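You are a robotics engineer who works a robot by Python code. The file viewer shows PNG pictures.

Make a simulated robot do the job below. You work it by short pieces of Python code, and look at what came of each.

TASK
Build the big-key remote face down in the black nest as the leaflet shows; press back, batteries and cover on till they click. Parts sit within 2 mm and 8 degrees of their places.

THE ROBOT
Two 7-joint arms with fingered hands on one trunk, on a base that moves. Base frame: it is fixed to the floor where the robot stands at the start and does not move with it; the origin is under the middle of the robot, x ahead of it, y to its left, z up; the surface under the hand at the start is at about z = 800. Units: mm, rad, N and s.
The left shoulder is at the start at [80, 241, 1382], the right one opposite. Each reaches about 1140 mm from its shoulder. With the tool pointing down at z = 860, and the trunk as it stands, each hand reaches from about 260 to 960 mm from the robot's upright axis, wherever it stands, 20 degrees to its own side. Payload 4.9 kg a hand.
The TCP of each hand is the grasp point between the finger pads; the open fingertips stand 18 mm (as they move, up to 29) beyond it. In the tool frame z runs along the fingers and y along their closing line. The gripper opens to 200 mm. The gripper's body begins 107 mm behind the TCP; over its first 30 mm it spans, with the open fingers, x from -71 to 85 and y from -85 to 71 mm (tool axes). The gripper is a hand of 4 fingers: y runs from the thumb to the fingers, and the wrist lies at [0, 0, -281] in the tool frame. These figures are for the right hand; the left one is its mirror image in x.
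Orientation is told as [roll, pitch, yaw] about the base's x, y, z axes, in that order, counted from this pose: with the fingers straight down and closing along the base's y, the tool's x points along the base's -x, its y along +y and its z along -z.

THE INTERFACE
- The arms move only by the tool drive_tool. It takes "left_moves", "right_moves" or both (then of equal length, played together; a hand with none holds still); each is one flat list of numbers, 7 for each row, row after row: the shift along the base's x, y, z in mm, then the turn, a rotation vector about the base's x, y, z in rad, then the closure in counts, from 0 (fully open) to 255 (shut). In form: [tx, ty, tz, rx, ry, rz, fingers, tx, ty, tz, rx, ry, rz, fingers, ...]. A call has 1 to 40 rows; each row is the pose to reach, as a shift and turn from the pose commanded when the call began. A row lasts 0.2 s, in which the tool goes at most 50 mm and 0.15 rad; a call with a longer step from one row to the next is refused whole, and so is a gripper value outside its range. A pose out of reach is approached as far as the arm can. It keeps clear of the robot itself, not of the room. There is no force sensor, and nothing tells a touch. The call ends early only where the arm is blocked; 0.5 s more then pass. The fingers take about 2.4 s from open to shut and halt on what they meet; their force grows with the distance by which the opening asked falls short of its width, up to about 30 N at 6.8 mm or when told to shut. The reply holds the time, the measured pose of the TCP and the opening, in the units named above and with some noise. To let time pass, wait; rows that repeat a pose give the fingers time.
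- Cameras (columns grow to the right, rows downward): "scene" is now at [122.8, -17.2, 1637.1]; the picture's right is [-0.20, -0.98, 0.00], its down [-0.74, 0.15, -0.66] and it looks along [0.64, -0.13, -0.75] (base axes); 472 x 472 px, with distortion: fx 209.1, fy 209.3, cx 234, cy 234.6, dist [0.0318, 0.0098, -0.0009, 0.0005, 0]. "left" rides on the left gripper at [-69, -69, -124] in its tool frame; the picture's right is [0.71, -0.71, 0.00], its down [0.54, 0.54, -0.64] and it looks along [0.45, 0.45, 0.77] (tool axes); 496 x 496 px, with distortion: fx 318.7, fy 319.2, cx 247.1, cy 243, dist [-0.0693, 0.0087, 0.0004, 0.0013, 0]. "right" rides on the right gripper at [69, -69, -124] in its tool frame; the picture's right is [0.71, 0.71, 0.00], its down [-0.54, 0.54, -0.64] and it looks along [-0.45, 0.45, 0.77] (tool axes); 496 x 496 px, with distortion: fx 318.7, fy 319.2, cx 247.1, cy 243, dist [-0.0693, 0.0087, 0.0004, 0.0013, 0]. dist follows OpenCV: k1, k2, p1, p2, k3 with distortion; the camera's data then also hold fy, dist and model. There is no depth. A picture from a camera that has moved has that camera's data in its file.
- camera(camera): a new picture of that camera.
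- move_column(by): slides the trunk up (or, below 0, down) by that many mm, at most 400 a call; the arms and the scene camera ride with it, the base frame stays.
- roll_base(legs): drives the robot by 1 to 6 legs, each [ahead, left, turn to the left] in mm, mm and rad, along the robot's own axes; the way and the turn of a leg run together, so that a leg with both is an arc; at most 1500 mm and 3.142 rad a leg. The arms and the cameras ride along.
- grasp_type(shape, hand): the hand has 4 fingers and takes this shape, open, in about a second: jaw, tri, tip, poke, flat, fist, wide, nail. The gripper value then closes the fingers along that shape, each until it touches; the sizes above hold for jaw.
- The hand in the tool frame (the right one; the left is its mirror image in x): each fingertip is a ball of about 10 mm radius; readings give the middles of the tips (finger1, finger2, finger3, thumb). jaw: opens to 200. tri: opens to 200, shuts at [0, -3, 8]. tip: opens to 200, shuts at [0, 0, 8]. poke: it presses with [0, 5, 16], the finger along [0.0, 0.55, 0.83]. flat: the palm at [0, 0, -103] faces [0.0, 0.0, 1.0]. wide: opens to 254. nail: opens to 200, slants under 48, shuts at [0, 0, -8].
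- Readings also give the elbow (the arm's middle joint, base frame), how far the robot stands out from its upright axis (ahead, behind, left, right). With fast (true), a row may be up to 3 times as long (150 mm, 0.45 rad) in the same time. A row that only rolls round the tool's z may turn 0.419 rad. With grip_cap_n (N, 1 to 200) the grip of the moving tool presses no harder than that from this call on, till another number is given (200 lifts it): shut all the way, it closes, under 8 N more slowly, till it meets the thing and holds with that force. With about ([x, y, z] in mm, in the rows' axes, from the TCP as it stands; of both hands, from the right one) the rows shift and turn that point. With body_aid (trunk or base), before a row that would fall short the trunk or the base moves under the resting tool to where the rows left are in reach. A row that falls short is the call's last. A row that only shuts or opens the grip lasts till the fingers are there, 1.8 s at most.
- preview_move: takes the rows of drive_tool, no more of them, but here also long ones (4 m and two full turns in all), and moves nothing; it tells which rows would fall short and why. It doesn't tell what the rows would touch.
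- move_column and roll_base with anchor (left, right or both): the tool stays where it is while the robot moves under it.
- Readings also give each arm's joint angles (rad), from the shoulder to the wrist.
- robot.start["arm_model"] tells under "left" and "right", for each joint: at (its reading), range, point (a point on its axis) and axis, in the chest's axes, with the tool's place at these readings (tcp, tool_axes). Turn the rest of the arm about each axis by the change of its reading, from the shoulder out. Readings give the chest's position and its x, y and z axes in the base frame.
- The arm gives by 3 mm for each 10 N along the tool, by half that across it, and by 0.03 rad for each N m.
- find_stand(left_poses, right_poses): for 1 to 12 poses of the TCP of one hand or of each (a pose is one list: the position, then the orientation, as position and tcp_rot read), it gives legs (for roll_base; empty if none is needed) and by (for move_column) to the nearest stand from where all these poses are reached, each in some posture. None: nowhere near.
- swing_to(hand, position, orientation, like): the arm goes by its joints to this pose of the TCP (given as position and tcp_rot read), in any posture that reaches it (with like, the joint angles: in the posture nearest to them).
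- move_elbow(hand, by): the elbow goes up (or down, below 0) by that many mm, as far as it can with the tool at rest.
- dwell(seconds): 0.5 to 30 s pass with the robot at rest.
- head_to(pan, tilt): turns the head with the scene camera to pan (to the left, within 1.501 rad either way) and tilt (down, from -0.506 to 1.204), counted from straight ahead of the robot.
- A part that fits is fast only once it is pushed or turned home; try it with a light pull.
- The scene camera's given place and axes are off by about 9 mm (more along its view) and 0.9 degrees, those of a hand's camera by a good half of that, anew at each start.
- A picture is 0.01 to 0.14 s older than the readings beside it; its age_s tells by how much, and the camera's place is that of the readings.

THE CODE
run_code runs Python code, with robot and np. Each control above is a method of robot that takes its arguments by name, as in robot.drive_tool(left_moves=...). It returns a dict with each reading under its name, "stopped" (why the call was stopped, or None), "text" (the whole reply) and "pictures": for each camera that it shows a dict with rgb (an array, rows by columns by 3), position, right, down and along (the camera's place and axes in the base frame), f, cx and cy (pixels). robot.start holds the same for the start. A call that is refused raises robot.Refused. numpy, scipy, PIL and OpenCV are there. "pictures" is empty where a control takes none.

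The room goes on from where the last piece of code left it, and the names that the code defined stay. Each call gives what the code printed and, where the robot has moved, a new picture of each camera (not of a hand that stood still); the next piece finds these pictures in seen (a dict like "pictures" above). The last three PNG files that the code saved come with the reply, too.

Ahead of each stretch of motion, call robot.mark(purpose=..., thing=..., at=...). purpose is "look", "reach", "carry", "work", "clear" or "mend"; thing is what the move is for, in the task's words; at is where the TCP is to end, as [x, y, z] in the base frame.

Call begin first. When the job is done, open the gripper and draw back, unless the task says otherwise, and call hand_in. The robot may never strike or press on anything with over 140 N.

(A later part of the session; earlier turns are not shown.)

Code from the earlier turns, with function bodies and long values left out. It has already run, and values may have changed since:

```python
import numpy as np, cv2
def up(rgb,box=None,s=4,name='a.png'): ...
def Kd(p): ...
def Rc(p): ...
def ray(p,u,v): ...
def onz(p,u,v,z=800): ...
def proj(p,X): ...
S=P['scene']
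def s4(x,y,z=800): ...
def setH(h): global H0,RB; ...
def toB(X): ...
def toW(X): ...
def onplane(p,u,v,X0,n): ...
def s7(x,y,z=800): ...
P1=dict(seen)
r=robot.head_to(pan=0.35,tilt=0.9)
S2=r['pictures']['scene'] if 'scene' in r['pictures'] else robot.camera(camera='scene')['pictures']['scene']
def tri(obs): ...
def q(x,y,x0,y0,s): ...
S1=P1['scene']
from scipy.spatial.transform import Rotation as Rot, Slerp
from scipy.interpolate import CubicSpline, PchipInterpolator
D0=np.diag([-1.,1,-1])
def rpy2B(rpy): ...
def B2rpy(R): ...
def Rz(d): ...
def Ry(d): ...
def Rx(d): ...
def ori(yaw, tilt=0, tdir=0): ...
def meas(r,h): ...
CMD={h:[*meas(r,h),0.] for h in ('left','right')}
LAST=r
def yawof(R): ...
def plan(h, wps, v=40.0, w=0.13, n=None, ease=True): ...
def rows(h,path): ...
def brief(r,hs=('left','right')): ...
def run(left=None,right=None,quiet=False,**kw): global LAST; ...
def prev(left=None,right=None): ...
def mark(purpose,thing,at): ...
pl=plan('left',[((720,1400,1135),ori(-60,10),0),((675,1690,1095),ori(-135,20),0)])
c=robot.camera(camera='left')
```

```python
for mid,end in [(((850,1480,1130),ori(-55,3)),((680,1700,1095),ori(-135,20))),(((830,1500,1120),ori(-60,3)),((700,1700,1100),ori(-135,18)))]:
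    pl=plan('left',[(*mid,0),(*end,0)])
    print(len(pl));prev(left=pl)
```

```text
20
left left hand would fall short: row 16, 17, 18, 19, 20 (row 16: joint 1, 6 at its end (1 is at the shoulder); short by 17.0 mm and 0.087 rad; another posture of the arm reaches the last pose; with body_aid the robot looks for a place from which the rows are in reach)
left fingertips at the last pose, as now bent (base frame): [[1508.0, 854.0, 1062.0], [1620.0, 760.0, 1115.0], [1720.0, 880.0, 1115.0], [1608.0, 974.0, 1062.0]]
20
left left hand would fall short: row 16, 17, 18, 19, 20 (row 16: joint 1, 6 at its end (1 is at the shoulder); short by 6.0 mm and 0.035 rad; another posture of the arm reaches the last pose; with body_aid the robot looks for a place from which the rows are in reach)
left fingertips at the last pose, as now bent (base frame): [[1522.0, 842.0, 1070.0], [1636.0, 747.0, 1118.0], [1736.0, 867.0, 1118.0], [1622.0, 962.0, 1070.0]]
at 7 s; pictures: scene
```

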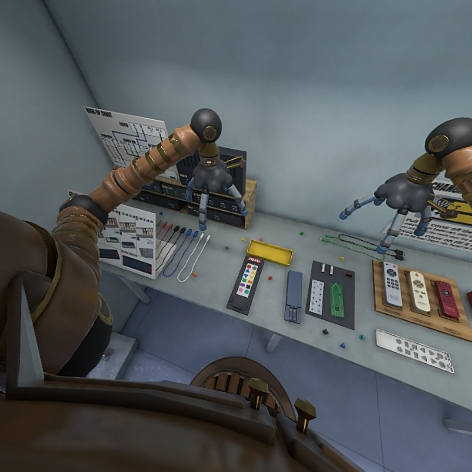

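```python
CAMP={'left':np.array([-69.,-69,-124]),'right':np.array([69.,-69,-124])}
CAMR={}
for h in CAMP:
    # nominal from the start readings
    p,R=meas(robot.start,h); pic=robot.start['pictures'][h]
    print(h,R.T@(toB(pic['position'])-p)); CAMR[h]=R.T@RB.T@Rc(pic); print(CAMR[h].T.round(4))
def simcam(h,p,R):
    d=dict(P1[h]); Rw=RB@R@CAMR[h]
    d.update(position=toW(np.array(p)+R@CAMP[h]),right=Rw[:,0],down=Rw[:,1],along=Rw[:,2]);return d
leaf=toW([[719,1497,800],[867,1499,1060],[861,1905,1058],[715,1905,800]])
for mid,end in [(((850,1480,1125),ori(-55,5,20)),((700,1640,1085),ori(-125,22,15))),(((850,1480,1125),ori(-55,5,20)),((690,1620,1070),ori(-120,25,20))),(((850,1500,1125),ori(-55,8,20)),((690,1680,1060),ori(-132,28,5)))]:
    pl=plan('left',[(*mid,0),(*end,0)])
    print(len(pl));prev(left=pl);print(proj(simcam('left',*end),leaf).round())
```

```text
left [ -71.36  -70.08 -122.61]
[[ 0.71 -0.71 -0.  ]
 [ 0.54  0.54 -0.64]
 [ 0.45  0.45  0.77]]
right [  69.39  -68.63 -123.63]
[[ 0.71  0.71 -0.  ]
 [-0.54  0.54 -0.64]
 [-0.45  0.45  0.77]]
19
left left hand would fall short: row 16, 17, 18, 19 (row 16: joint 1, 6 at its end (1 is at the shoulder); short by 21.0 mm and 0.122 rad; another posture of the arm reaches the last pose; with body_aid the robot looks for a place from which the rows are in reach)
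left fingertips at the last pose, as now bent (base frame): [[1491.0, 777.0, 1047.0], [1615.0, 705.0, 1105.0], [1692.0, 840.0, 1110.0], [1567.0, 913.0, 1052.0]]
[[ 87. -24.]
 [ 66. 290.]
 [448. 297.]
 [460.  42.]]
19
left left hand would fall short: row 15, 16, 17, 18, 19 (row 15: joint 1, 6 at its end (1 is at the shoulder); short by 7.0 mm and 0.035 rad; another posture of the arm reaches the last pose; with body_aid the robot looks for a place from which the rows are in reach)
left fingertips at the last pose, as now bent (base frame): [[1475.0, 759.0, 1029.0], [1603.0, 699.0, 1094.0], [1667.0, 840.0, 1100.0], [1540.0, 901.0, 1034.0]]
[[ 95. -32.]
 [ 68. 298.]
 [432. 307.]
 [460.  65.]]
20
left left hand would fall short: row 16, 17, 18, 19, 20 (row 16: joint 1, 6 at its end (1 is at the shoulder); short by 24.0 mm and 0.122 rad; another posture of the arm reaches the last pose; with body_aid the robot looks for a place from which the rows are in reach)
left fingertips at the last pose, as now bent (base frame): [[1508.0, 824.0, 1017.0], [1618.0, 741.0, 1090.0], [1711.0, 866.0, 1092.0], [1601.0, 949.0, 1019.0]]
[[ 43. -13.]
 [ 58. 304.]
 [449. 298.]
 [470.   4.]]
at 7 s; pictures: scene
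```

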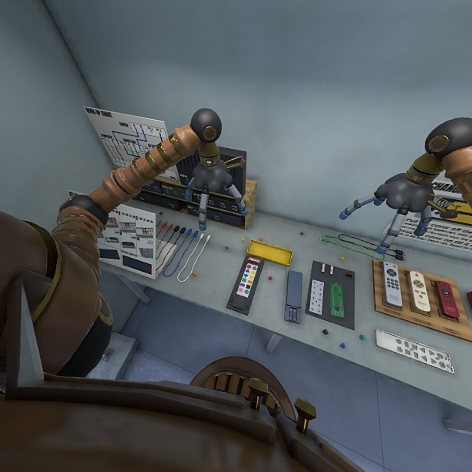

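```python
lc=np.array([791,1700,930.])
def lookpose(h,target,az,el,dist,off=15):
    # camera sees target at off degrees above picture centre; az heading, el degrees below horizontal
    d=np.array([np.cos(np.radians(el))*np.cos(np.radians(az)),np.cos(np.radians(el))*np.sin(np.radians(az)),-np.sin(np.radians(el))])
    R=ori(az+(-135 if h=='left' else -45),50.2-(el-off),az)
    return target-d*dist-R@CAMP[h],R
for az in (10,20,30):
  for el in (35,45):
    for dist in (330,370):
        end=lookpose('left',lc,az,el,dist)
        pl=plan('left',[((850,1470,1120),ori(-50,8,40),0),(*end,0)])
        t=robot.preview_move(left_moves=rows('left',pl))['text']
        print(az,el,dist,end[0].round(),t[:150].replace('\n',' '),proj(simcam('left',*end),leaf).round().ravel())
```

```text
10 35 330 [ 669. 1679. 1061.] left hand would fall short: row 14, 15, 16, 17, 18, 19 (row 14: joint 1, 6 at its end (1 is at the shoulder); short by 19.0 mm and 0.087 rad; another  [ 39. -29.  39. 293. 406. 301. 446.  37.]
10 35 370 [ 637. 1673. 1084.] left hand would fall short: row 14, 15, 16, 17, 18, 19 (row 14: joint 1, 6 at its end (1 is at the shoulder); short by 30.0 mm and 0.122 rad; another  [ 63.  -8.  61. 278. 392. 288. 427.  49.]
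10 45 330 [ 694. 1683. 1081.] left hand would fall short: row 15, 16, 17, 18, 19 (row 15: joint 1, 6 at its end (1 is at the shoulder); short by 12.0 mm and 0.052 rad; another post [ 57. -13.  23. 293. 419. 312. 434.  53.]
10 45 370 [ 666. 1678. 1109.] left hand would fall short: row 15, 16, 17, 18, 19 (row 15: joint 1, 6 at its end (1 is at the shoulder); short by 27.0 mm and 0.122 rad; another post [ 77.   5.  48. 277. 402. 297. 417.  62.]
20 35 330 [ 675. 1658. 1061.] left hand would fall short: row 14, 15, 16, 17, 18 (row 14: joint 1, 6 at its end (1 is at the shoulder); short by 27.0 mm and 0.122 rad; another post [ 43. -71.  11. 284. 379. 306. 432.  66.]
20 35 370 [ 644. 1647. 1084.] left hand would fall short: row 13, 14, 15, 16, 17, 18 (row 13: joint 1, 6 at its end (1 is at the shoulder); short by 7.0 mm and 0.035 rad; another p [ 68. -43.  37. 269. 368. 293. 415.  74.]
20 45 330 [ 698. 1666. 1081.] left hand would fall short: row 15, 16, 17, 18 (row 15: joint 1, 6 at its end (1 is at the shoulder); short by 23.0 mm and 0.105 rad; another posture  [ 64. -52.  -7. 277. 389. 321. 423.  82.]
20 45 370 [ 671. 1656. 1109.] left hand would fall short: row 14, 15, 16, 17, 18 (row 14: joint 1, 6 at its end (1 is at the shoulder); short by 7.0 mm and 0.017 rad; another postu [ 85. -29.  24. 262. 376. 306. 407.  89.]
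30 35 330 [ 684. 1638. 1061.] left hand would fall short: row 14, 15, 16, 17 (row 14: joint 1, 2 at its end (1 is at the shoulder); short by 9.0 mm and 0.035 rad; another posture o [  57. -117.  -18.  274.  352.  309.  414.   91.]
30 35 370 [ 656. 1622. 1084.] left hand would fall short: row 13, 14, 15, 16, 17 (row 13: joint 1, 6 at its end (1 is at the shoulder); short by 11.0 mm and 0.035 rad; another post [ 83. -79.  16. 259. 344. 297. 400.  96.]
30 45 330 [ 705. 1651. 1081.] left hand would fall short: row 14, 15, 16 (row 14: joint 1, 6 at its end (1 is at the shoulder); short by 31.0 mm and 0.122 rad; another posture of t [ 80. -93. -37. 256. 361. 327. 408. 108.]
30 45 370 [ 681. 1636. 1109.] left hand would fall short: row 13, 14, 15, 16 (row 13: joint 1, 6 at its end (1 is at the shoulder); short by 9.0 mm and 0.035 rad; another posture o [101. -62.   1. 242. 351. 312. 395. 112.]
at 7 s; pictures: scene
```

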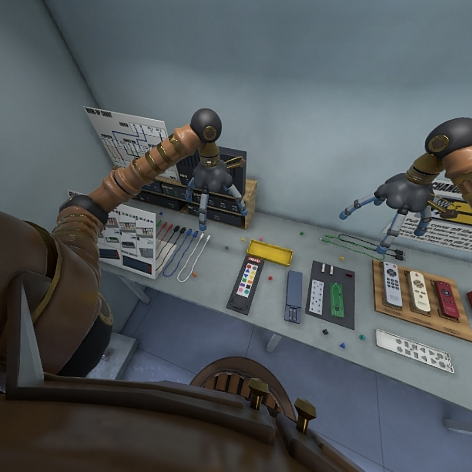

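```python
from scipy.optimize import least_squares
AM=robot.start['arm_model']
def chestT(r): return RB.T@np.array(r['chest axes']).T, toB(r['chest position'])
def fk(h,qv,r=None,dz=0):
    m=AM[h];R=np.eye(3);t=np.zeros(3);pts=[]
    for i in range(7):
        a=np.array(m['axis'][i]);a=a/np.linalg.norm(a);p=np.array(m['point'][i])
        pts.append(R@p+t)
        Ri=Rot.from_rotvec(a*(qv[i]-m['at'][i])).as_matrix()
        t=t+R@(p-Ri@p);R=R@Ri
    Rch,pc=chestT(r or LAST);pc=pc+[0,0,dz]
    return Rch@(R@np.array(m['tcp'])+t)+pc,Rch@R@np.array(m['tool_axes']).T,np.array(pts)@Rch.T+pc
for h in CMD:
    p,R,pts=fk(h,LAST[h+'_joint angles']);print(p-meas(LAST,h)[0],Rot.from_matrix(R@meas(LAST,h)[1].T).as_rotvec(),pts[3],np.linalg.norm(pts[3]-pts[1]),np.linalg.norm(pts[5]-pts[3]))
def ik(h,p,R,q0,fix=None,dz=0,wq=.01):
    rg=np.array(AM[h]['range']);q0=np.clip(q0,rg[:,0]+1e-3,rg[:,1]-1e-3)
    def f(x):
        a,b,_=fk(h,x,dz=dz);e=[*(a-p),*(300*Rot.from_matrix(b@R.T).as_rotvec()),*(wq*(x-q0))]
        if fix: e.append(100*(x[fix[0]]-fix[1]))
        return e
    s=least_squares(f,q0,bounds=(rg[:,0],rg[:,1]));return s.x,np.linalg.norm(s.fun[:6])
end=lookpose('left',lc,3,42,350);print(end[0])
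for j3 in (-2.4,-2.1,-1.8,-1.5,-1.2,-.9):
    x,e=ik('left',*end,np.array([1.6,1.4,j3,2,1,-1.6,0.]),(2,j3));print(x,round(e,1),fk('left',x)[2][3].round())
```

```text
[-4.76  0.27  3.19] [ 0.   -0.01  0.  ] [ 675.96 1561.07 1206.27] 449.0920891307855 414.820768349467
[-6.   -0.25  2.7 ] [-0. -0.  0.] [ 740.4   498.71 1210.24] 449.11888922060047 414.8411871993284
[ 669.6  1693.64 1088.66]
[ 1.87  2.16 -2.28  2.06  2.16 -0.4  -1.13] 56.2 [ 331. 1618. 1609.]
[ 1.87  2.16 -2.25  2.07  2.09 -0.45 -1.04] 56.3 [ 332. 1618. 1610.]
[ 1.87  2.16 -2.22  2.07  2.04 -0.49 -0.97] 57.9 [ 333. 1618. 1611.]
[ 1.87  0.76 -0.92  2.08  1.03 -2.01 -1.03] 59.5 [ 350. 1561. 1073.]
[ 1.87  0.7  -0.87  2.09  1.   -2.01 -1.09] 55.5 [ 353. 1546. 1058.]
[ 1.87  0.65 -0.82  2.1   0.98 -2.01 -1.14] 53.5 [ 357. 1529. 1043.]
at 7 s; pictures: none, as the robot has not moved
```

```python
for az,el,dist in [(3,42,350),(8,45,330),(5,35,330)]:
  end=lookpose('left',lc,az,el,dist);print(end[0])
  for dz in (100,150,200,250):
    x,e=ik('left',*end,np.array([1.6,1.0,-1.2,2,1,-1.6,0.]),dz=dz);print(dz,x,round(e,1),fk('left',x,dz=dz)[2][3].round())
```

```text
[ 669.6  1693.64 1088.66]
100 [ 1.87  0.33 -0.72  2.12  0.67 -2.01 -1.48] 26.3 [ 389. 1417. 1069.]
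150 [ 1.87  0.26 -0.7   2.08  0.59 -2.01 -1.57] 4.3 [ 397. 1388. 1107.]
200 [ 1.87  0.19 -0.68  2.03  0.52 -1.94 -1.67] 0.0 [ 406. 1358. 1148.]
250 [ 1.87  0.12 -0.66  1.96  0.46 -1.85 -1.76] 0.0 [ 413. 1332. 1192.]
[ 693.01 1686.23 1080.67]
100 [ 1.87  0.37 -0.82  2.12  0.63 -2.01 -1.31] 19.1 [ 388. 1429. 1075.]
150 [ 1.87  0.28 -0.8   2.09  0.53 -2.   -1.42] 0.0 [ 398. 1394. 1110.]
200 [ 1.87  0.19 -0.78  2.03  0.45 -1.91 -1.53] 0.0 [ 408. 1359. 1148.]
250 [ 1.87  0.13 -0.76  1.96  0.39 -1.82 -1.61] 0.0 [ 416. 1332. 1192.]
[ 667.86 1689.23 1061.2 ]
100 [ 1.87  0.22 -0.61  2.15  0.68 -1.99 -1.56] 0.0 [ 399. 1373. 1053.]
150 [ 1.87  0.14 -0.6   2.09  0.6  -1.92 -1.68] 0.0 [ 408. 1340. 1093.]
200 [ 1.87  0.08 -0.58  2.02  0.55 -1.83 -1.77] 0.0 [ 416. 1313. 1138.]
250 [ 1.87  0.03 -0.56  1.93  0.52 -1.74 -1.86] 0.0 [ 422. 1294. 1185.]
at 7 s; pictures: none, as the robot has not moved
```

```python
end=lookpose('left',lc,6,37,340)
mark('look','the leaflet',end[0])
r=LAST=robot.move_column(by=130)
print(r['chest position'])
for h in CMD:
    print(meas(r,h)[0]-CMD[h][0]); CMD[h][0]=CMD[h][0]+[0,0,130]
pl=plan('left',[((780,1520,1150),ori(-70,15,10),0),(*end,0)])
prev(left=pl);print(end[0],proj(simcam('left',*end),leaf).round().ravel())
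```

```text
[904.9, 546.8, 1510.4]
[ -0.07   0.86 130.2 ]
[  0.94  -0.65 130.  ]
left every row is in reach
left fingertips at the last pose, as now bent (base frame): [[1494.0, 840.0, 1029.0], [1608.0, 763.0, 1102.0], [1695.0, 893.0, 1102.0], [1581.0, 969.0, 1029.0]]
[ 664.75 1686.73 1071.45] [ 49.  -6.  53. 292. 416. 298. 443.  31.]
at 9 s; pictures: scene, right, left
```

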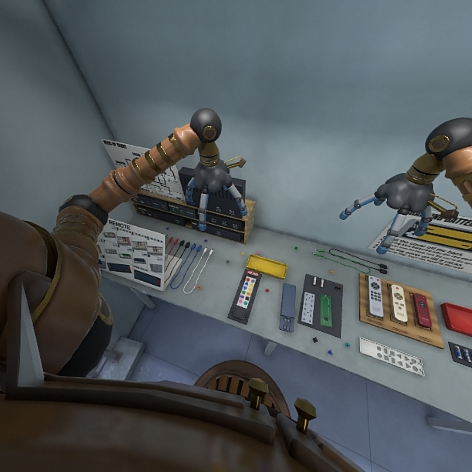

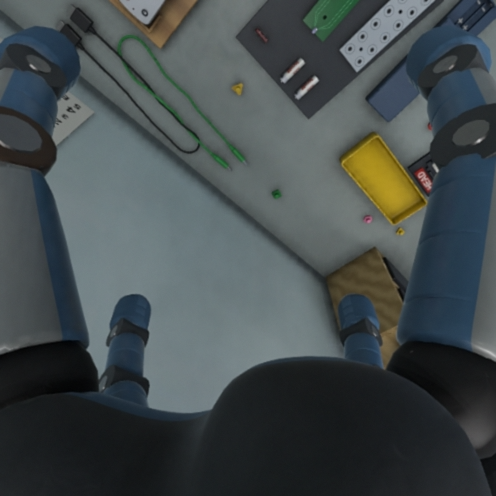

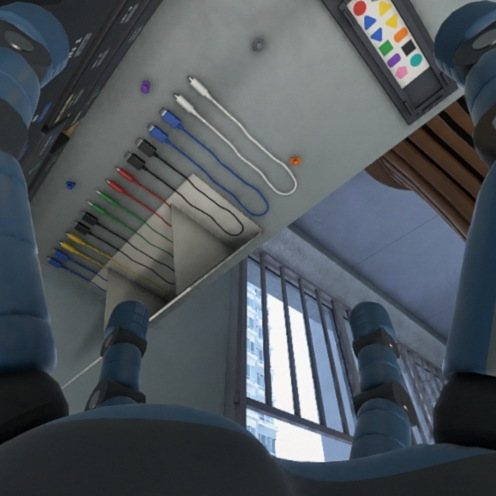

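```python
P2=dict(seen)
def snap(cam,n=1):
    ps=[robot.camera(camera=cam)['pictures'][cam] for i in range(n)]
    d=dict(ps[-1]);d['rgb']=np.mean([np.asarray(p['rgb'],float) for p in ps],0)
    for k in ('position','right','down','along'): d[k]=np.mean([p[k] for p in ps],0)
    U,_,V=np.linalg.svd(Rc(d));Q=U@V;d['right'],d['down'],d['along']=Q.T
    d['all']=[np.array(p['position']) for p in ps]
    return d
P2r=snap('right',4);P2l=snap('left',4)
print(np.array(P2r['all']))
r=run(left=pl)
LF=snap('left',8)
up(LF['rgb'][::-1,::-1],(20,176,476,496),3.4,'a.png')
```

```text
[[1177.  -119.3 1343.4]
 [1177.  -119.3 1343.4]
 [1177.  -119.3 1343.4]
 [1177.  -119.3 1343.4]]
left pos [ 663.65 1688.16 1073.  ] err [-1.1   1.43  1.55] rerr [-0.39  0.11 -0.  ] yaw -132.5 w 200.0 q [ 1.86  2.03 -2.53  2.14  0.58 -0.09  0.3 ] elb [ 316. 1644. 1677.]
t 14.4 stopped None {"left joints allow a turn about the tool's z of": [3.665, -2.793]}
at 14 s; pictures: scene, left, a.png
```

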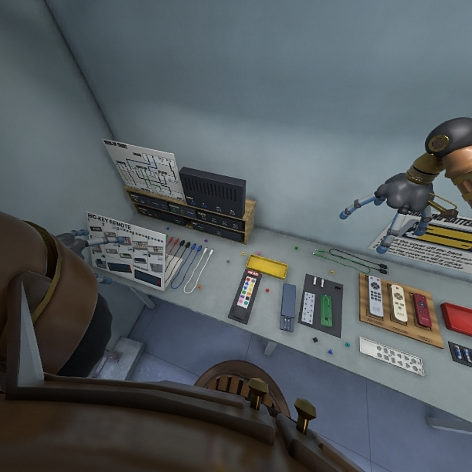

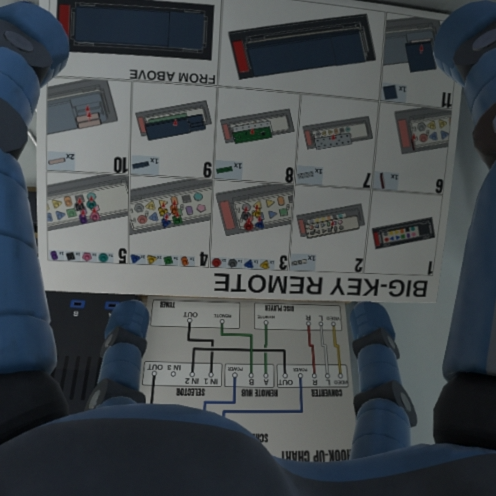

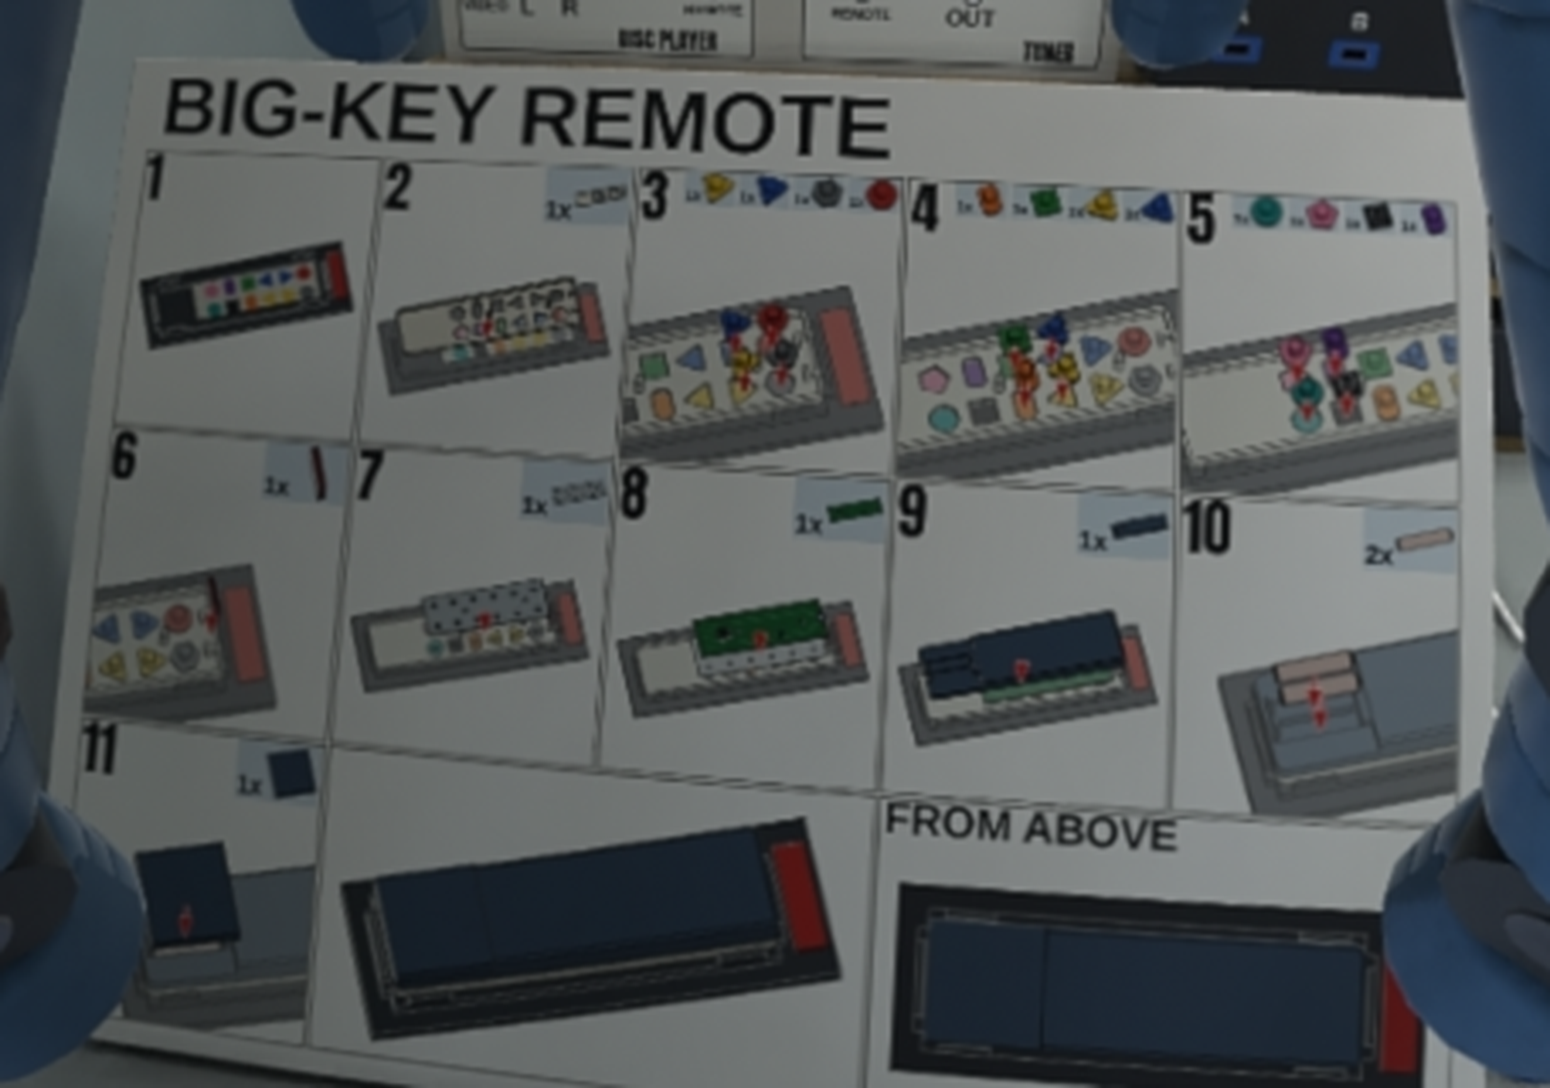

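```python
def enh(a,g=1.0):
    a=np.asarray(a,float);lo,hi=np.percentile(a,.2),np.percentile(a,99.8)
    return (np.clip((a-lo)/(hi-lo),0,1)**g*255)
LF=snap('left',16)
im=enh(LF['rgb'][::-1,::-1],.7)
up(im,(120,220,456,326),5.5,'a.png')
up(im,(35,300,290,480),6,'b.png')
up(im,(270,310,456,496),7,'c.png')
a=snap('left',1)['rgb'];print(np.std(a-LF['rgb']))
```

```text
0.8654562142965683
at 14 s; pictures: a.png, b.png, c.png
```

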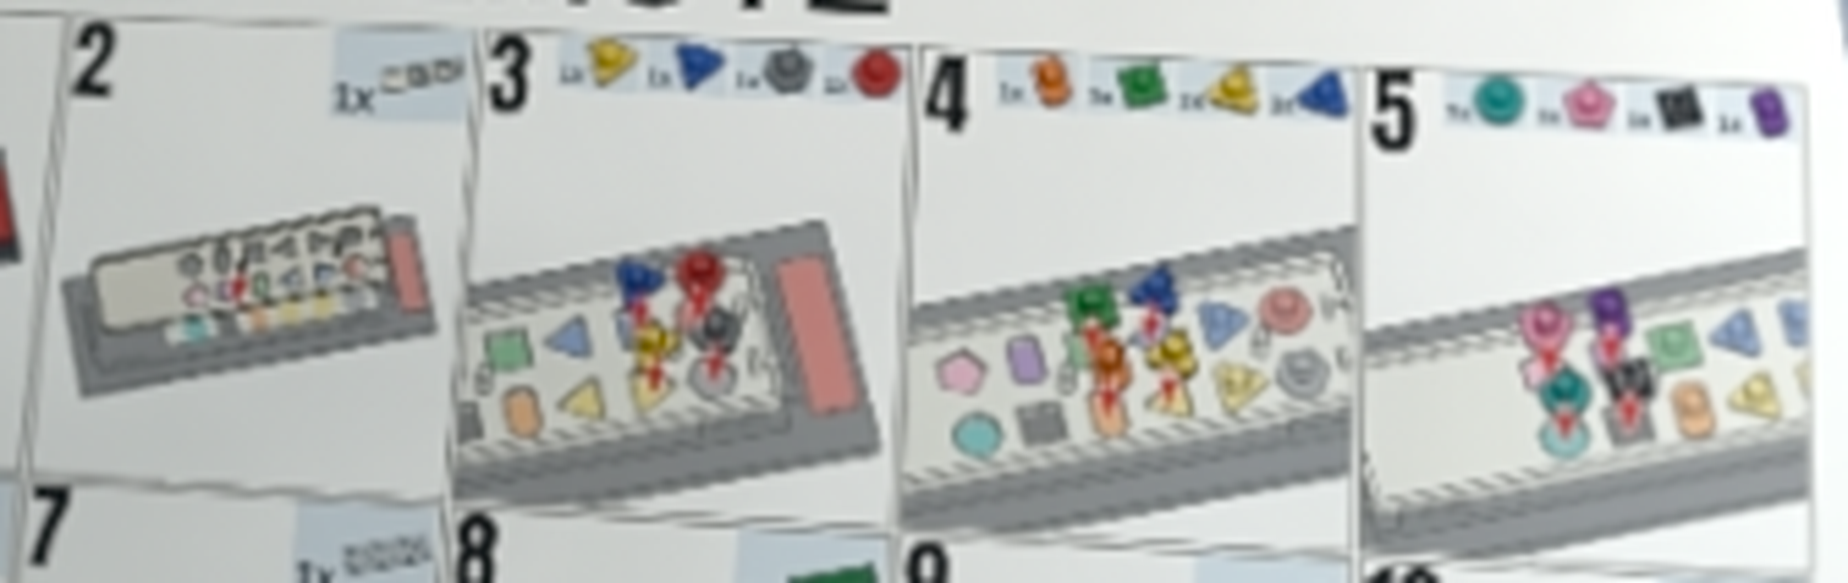

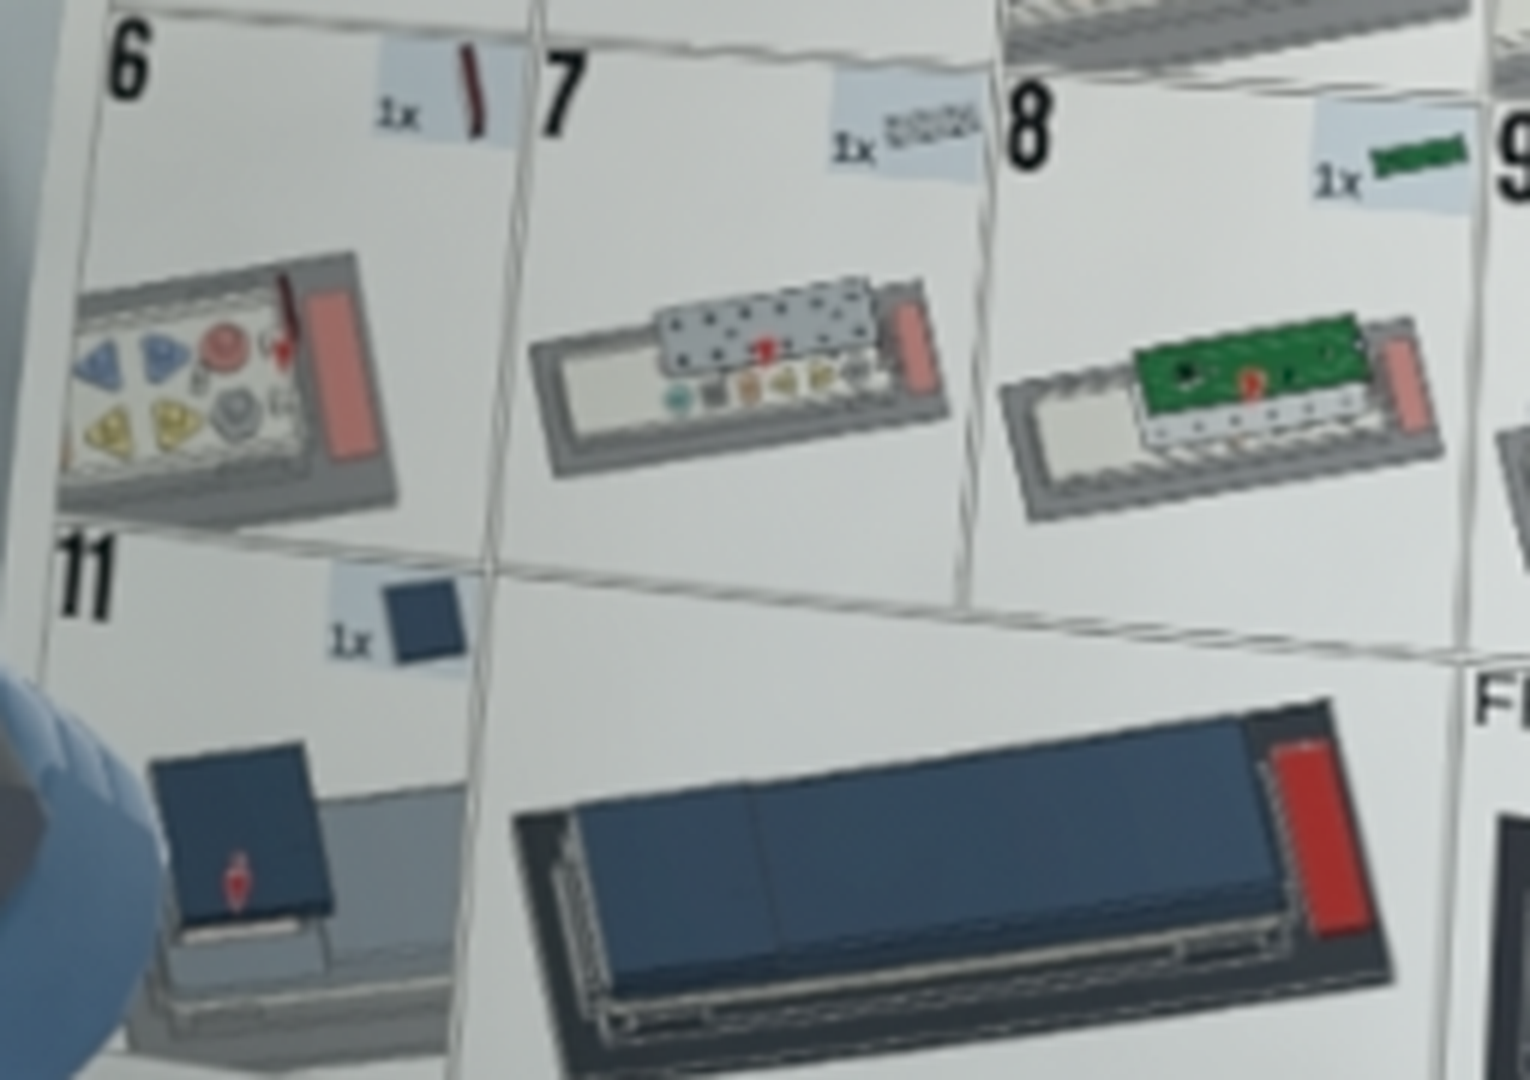

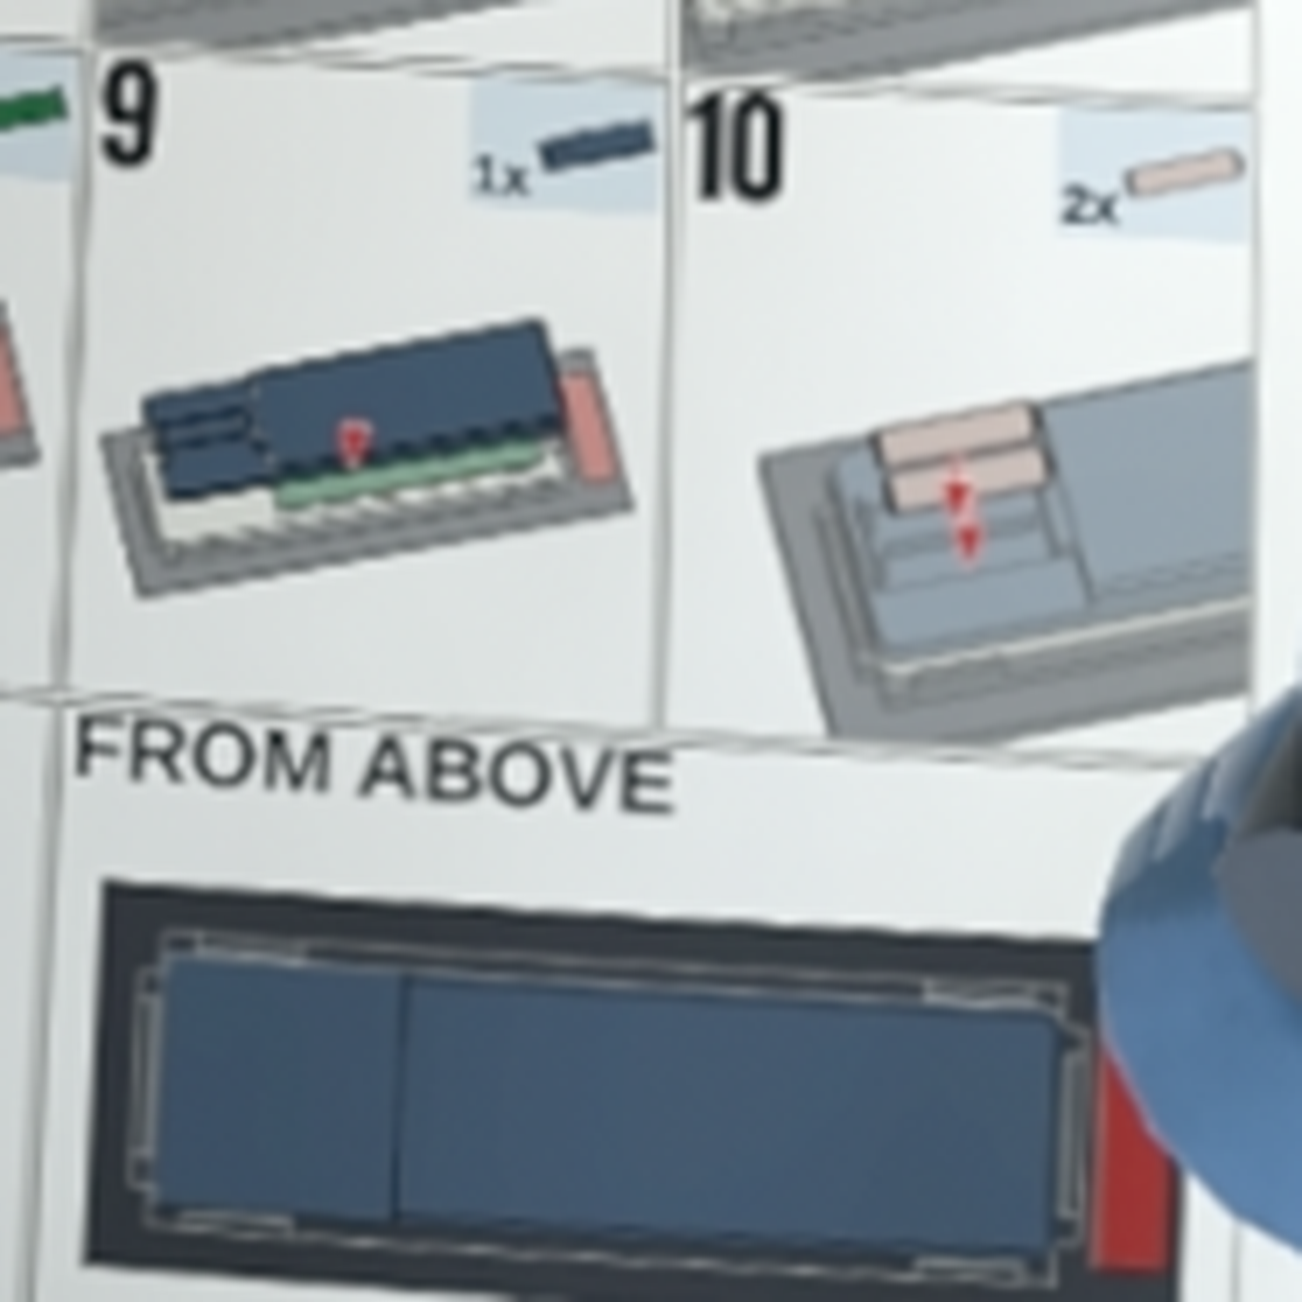

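```python
DB=[]   # hand pictures with their readings
def keep(h,pic,r,name):
    p,R=meas(r,h)
    d=dict(pic);d.update(h=h,name=name,p=p,R=R,cp=CMD[h][0].copy(),cR=CMD[h][1].copy(),tips=np.array(r[h+'_fingertips']),w=r[h+'_gripper_width'],q=np.array(r[h+'_joint angles']));DB.append(d);return d
def rel(pic,r,h):
    p,R=meas(r,h);return R.T@(toB(pic['position'])-p),np.degrees(Rot.from_matrix(R.T@RB.T@Rc(pic)@CAMR[h].T).as_rotvec())
print(rel(LF,LAST,'left'),rel(P2r,LAST,'right'))
mark('reach','front shell',[806,519,900])
r=LAST=robot.grasp_type(shape='nail',hand='right')
mark('reach','grey key',[970,1250,900])
r=LAST=robot.grasp_type(shape='nail',hand='left')
print(r['text'])
a=snap('left',4);b=snap('right',4)
print(rel(a,LAST,'left'),rel(b,LAST,'right'))
```

```text
(array([ -68.94,  -68.94, -123.  ]), array([-0.09,  0.08, -0.04])) (array([  67.64,  -69.21, -122.6 ]), array([ 0.03,  0.01, -0.28]))
clock: 16.2
left_position: [1592.1, 869.4, 1072.9]
left_tcp_rot: [0.365, 0.334, -2.884]
left_gripper_width: 200.0
left_shape: nail
left_fingertips: [[-141.6, -0.1, -9.8], [0.3, 110.1, 7.8], [141.5, -0.4, -9.5], [0.1, -110.0, 8.6]]
left_joint angles: [1.864, 2.026, -2.531, 2.143, 0.583, -0.094, 0.298]
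left_elbow: [1298.5, 1059.8, 1675.4]
right_position: [1273.1, -109.3, 1220.6]
right_tcp_rot: [-0.001, 0.002, -0.694]
right_gripper_width: 199.5
right_shape: nail
right_fingertips: [[147.0, -0.2, -12.7], [-0.2, 109.4, 8.2], [-145.7, 0.2, -12.9], [0.0, -110.0, 7.7]]
right_joint angles: [0.77, 1.141, -1.143, 1.71, 1.159, -2.016, -0.82]
right_elbow: [889.9, -92.8, 1342.5]
trunk travel left (down, up): [-530.0, 310.0]
robot x, y, heading: [899.4, 551.0, -0.691]
stands out: [870.0, 300.0, 812.0, 594.0]
chest position: [903.6, 550.2, 1510.9]
chest axes: [[0.7695, -0.6386, -0.0029], [0.6386, 0.7695, -0.0013], [0.0031, -0.0009, 1.0]]
head pan, tilt: [0.349, 0.901]
(array([ -68.94,  -68.94, -123.  ]), array([-0.1 ,  0.06, -0.04])) (array([  68.73,  -67.91, -123.39]), array([ 0.09, -0.04, -0.14]))
at 16 s; pictures: scene
```

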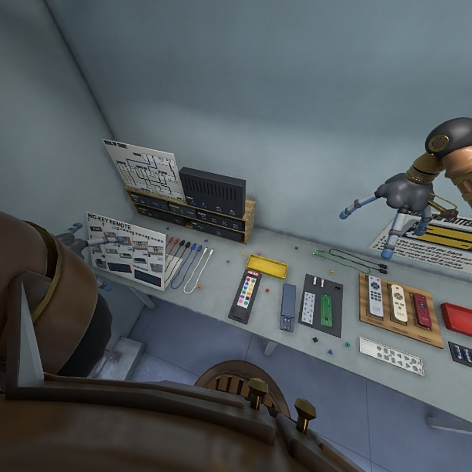

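```python
print(P2r['position'],b['position'],P2r['along'].round(4).tolist(),b['along'].round(4).tolist())
print(LF['position'],a['position'],LF['along'].round(4).tolist(),a['along'].round(4).tolist())
print(P1['right']['position'],P1['left']['position'],P2l['position'])
up(b['rgb'],None,2,'a.png')
up(a['rgb'],None,2,'b.png')
```

```text
[1177.  -119.3 1343.4] [1177.1 -117.6 1344.2] [0.6376, 0.0614, -0.7679] [0.6377, 0.0587, -0.7681]
[1472.8  950.  1135.7] [1472.9  950.  1135.6] [0.7688, -0.5195, -0.3729] [0.7686, -0.5197, -0.3729]
[1175.5 -117.9 1214. ] [1563.8  283.9 1213.1] [1564.3  284.6 1343.5]
at 16 s; pictures: a.png, b.png
```

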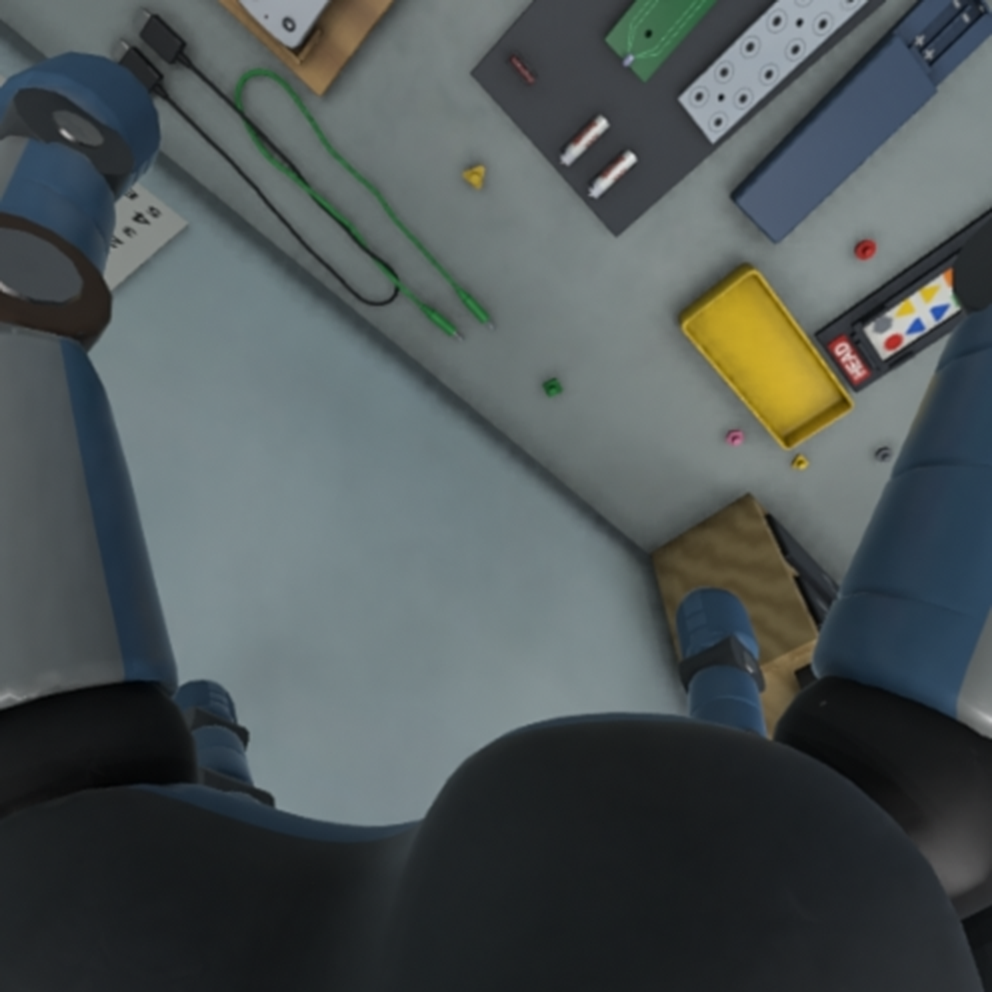

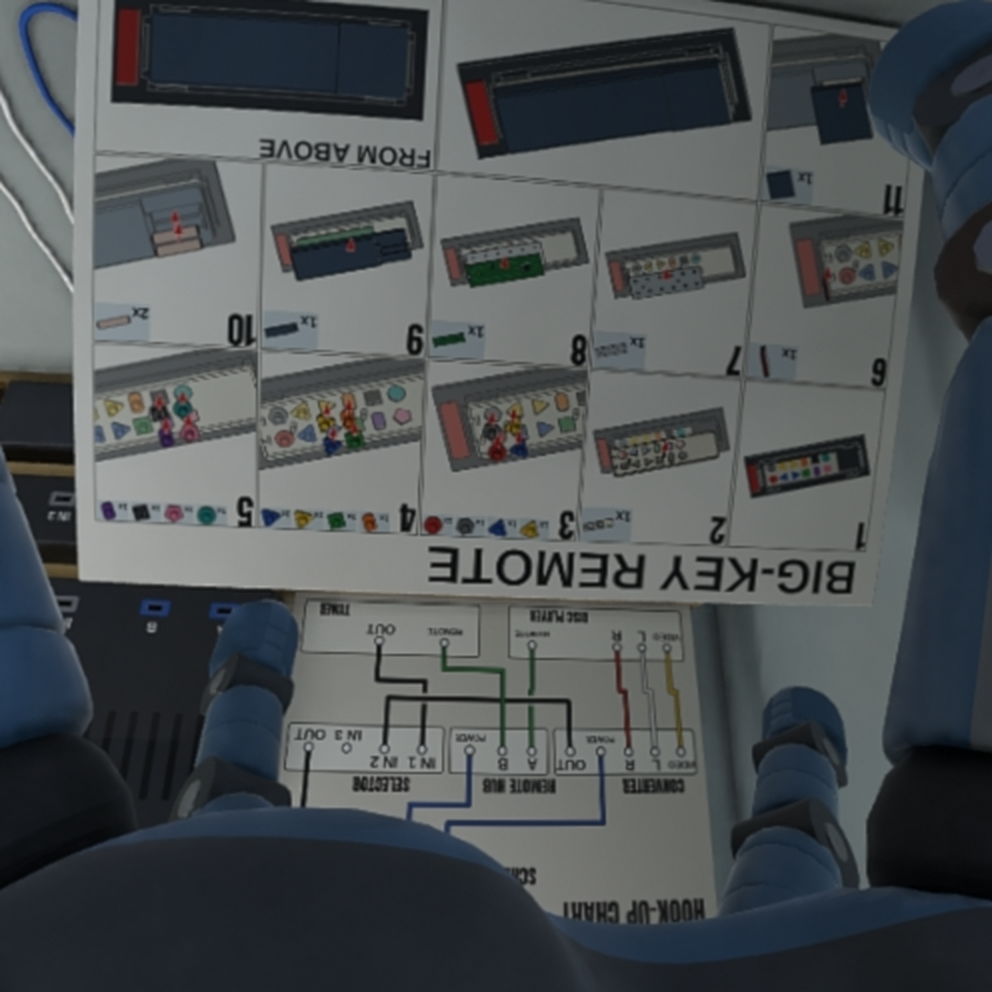

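```python
def gray(p): return cv2.cvtColor(np.asarray(p['rgb'],np.float32),cv2.COLOR_RGB2GRAY)
def track(pa,pb,pts,win=21):
    A=np.clip(gray(pa)*1.5,0,255).astype(np.uint8);B=np.clip(gray(pb)*1.5,0,255).astype(np.uint8)
    o,st,_=cv2.calcOpticalFlowPyrLK(A,B,np.array(pts,np.float32).reshape(-1,1,2),None,winSize=(win,win),maxLevel=1);return o[:,0]
pts=np.array([[238,88],[276,193],[368,219],[295,68],[343,160],[355,55],[222,163],[400,231]],float)
o=track(P2r,b,pts)
pr=proj(b,[onz(P2r,*x) for x in pts])
print(np.c_[o-pts,pr-pts])
```

```text
[[ -0.61  -0.52  -0.35  -0.2 ]
 [ -0.49  -0.3   -0.07  -0.3 ]
 [ -0.32  -0.34   0.05  -0.39]
 [ -0.44  -0.45  -0.46  -0.32]
 [ -0.44  -0.23  -0.16  -0.41]
 [ -0.51  -0.47  -0.48  -0.47]
 [  0.15  -0.01  -0.12  -0.21]
 [ 12.85 -10.13   0.14  -0.41]]
at 16 s; pictures: none, as the robot has not moved
```

```python
keep('right',b,LAST,'r_hi')
def G(w): return 255*(1-w/200.)
pr_=plan('right',[((790,530,1075),ori(-90),0)],n=16)
pl=plan('left',[((730,1560,1150),ori(-150,14),G(130)),((940,1360,1120),ori(-180),G(60))],n=16)
print(len(pr_),len(pl));prev(left=pl,right=pr_)
```

```text
16 16
left every row is in reach
left fingertips at the last pose, as now bent (base frame): [[1484.0, 532.0, 1131.0], [1523.0, 357.0, 1113.0], [1702.0, 350.0, 1131.0], [1664.0, 526.0, 1113.0]]
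right every row is in reach
right fingertips at the last pose, as now bent (base frame): [[1038.0, 13.0, 1089.0], [1028.0, -169.0, 1068.0], [851.0, -211.0, 1089.0], [860.0, -29.0, 1068.0]]
at 16 s; pictures: scene
```

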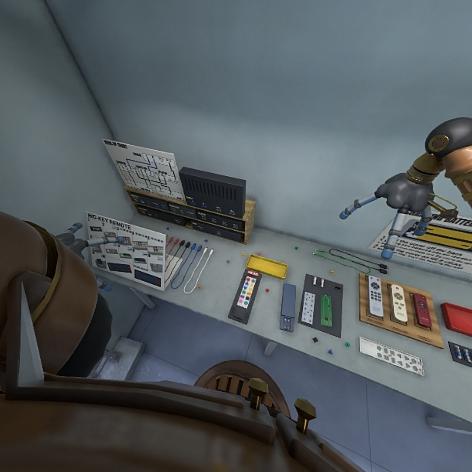

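```python
def look(h,name,n=6):
    return keep(h,snap(h,n),LAST,name)
mark('reach','front shell',[790,530,945])
r=run(left=pl,right=pr_)
look('right','r_shell_hi');look('left','l_hi')
r=LAST=robot.move_column(by=-130)
for h in CMD: CMD[h][0]=CMD[h][0]+[0,0,-130]
brief(r);print(r['left_fingertips'],r['right_fingertips'])
A=look('right','r_shell');B=look('left','l_wait')
up(A['rgb'],None,2.5,'a.png');up(B['rgb'],None,2.5,'b.png')
```

```text
left pos [ 938.87 1358.69 1121.9 ] err [-1.13 -1.31  1.9 ] rerr [ 0.12  0.23 -0.24] yaw 179.8 w 58.0 q [ 1.06  1.8  -2.    1.97  1.62 -1.09 -0.73] elb [ 663. 1607. 1595.]
right pos [ 788.33  530.23 1075.4 ] err [-1.67  0.23  0.4 ] rerr [ 0.06 -0.   -0.1 ] yaw -90.1 w 199.5 q [ 1.68  1.17 -1.74  2.21  1.15 -1.68  0.55] elb [ 411.  351. 1331.]
t 21.5 stopped None {"left joints allow a turn about the tool's z of": [2.269, -3.665], "right joints allow a turn about the tool's z of": [2.618, -3.665]}
left pos [ 934.86 1358.34  991.5 ] err [-5.14 -1.66  1.5 ] rerr [ 0.11  0.23 -0.18] yaw 179.8 w 59.2 q [ 1.06  1.79 -2.01  1.97  1.62 -1.09 -0.72] elb [ 661. 1606. 1465.]
right pos [787.05 530.21 946.8 ] err [-2.95  0.21  1.8 ] rerr [ 0.06 -0.   -0.1 ] yaw -90.1 w 199.5 q [ 1.68  1.17 -1.74  2.21  1.15 -1.68  0.55] elb [ 412.  350. 1200.]
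t 23.6 stopped None {}
[[-146.9, -0.3, -13.1], [0.3, 40.0, 0.5], [145.9, -0.2, -13.0], [0.1, -39.3, 0.2]] [[147.0, -0.2, -12.7], [-0.2, 109.4, 8.2], [-145.7, 0.2, -12.9], [0.0, -110.0, 7.7]]
at 24 s; pictures: scene, right, left, a.png, b.png
```

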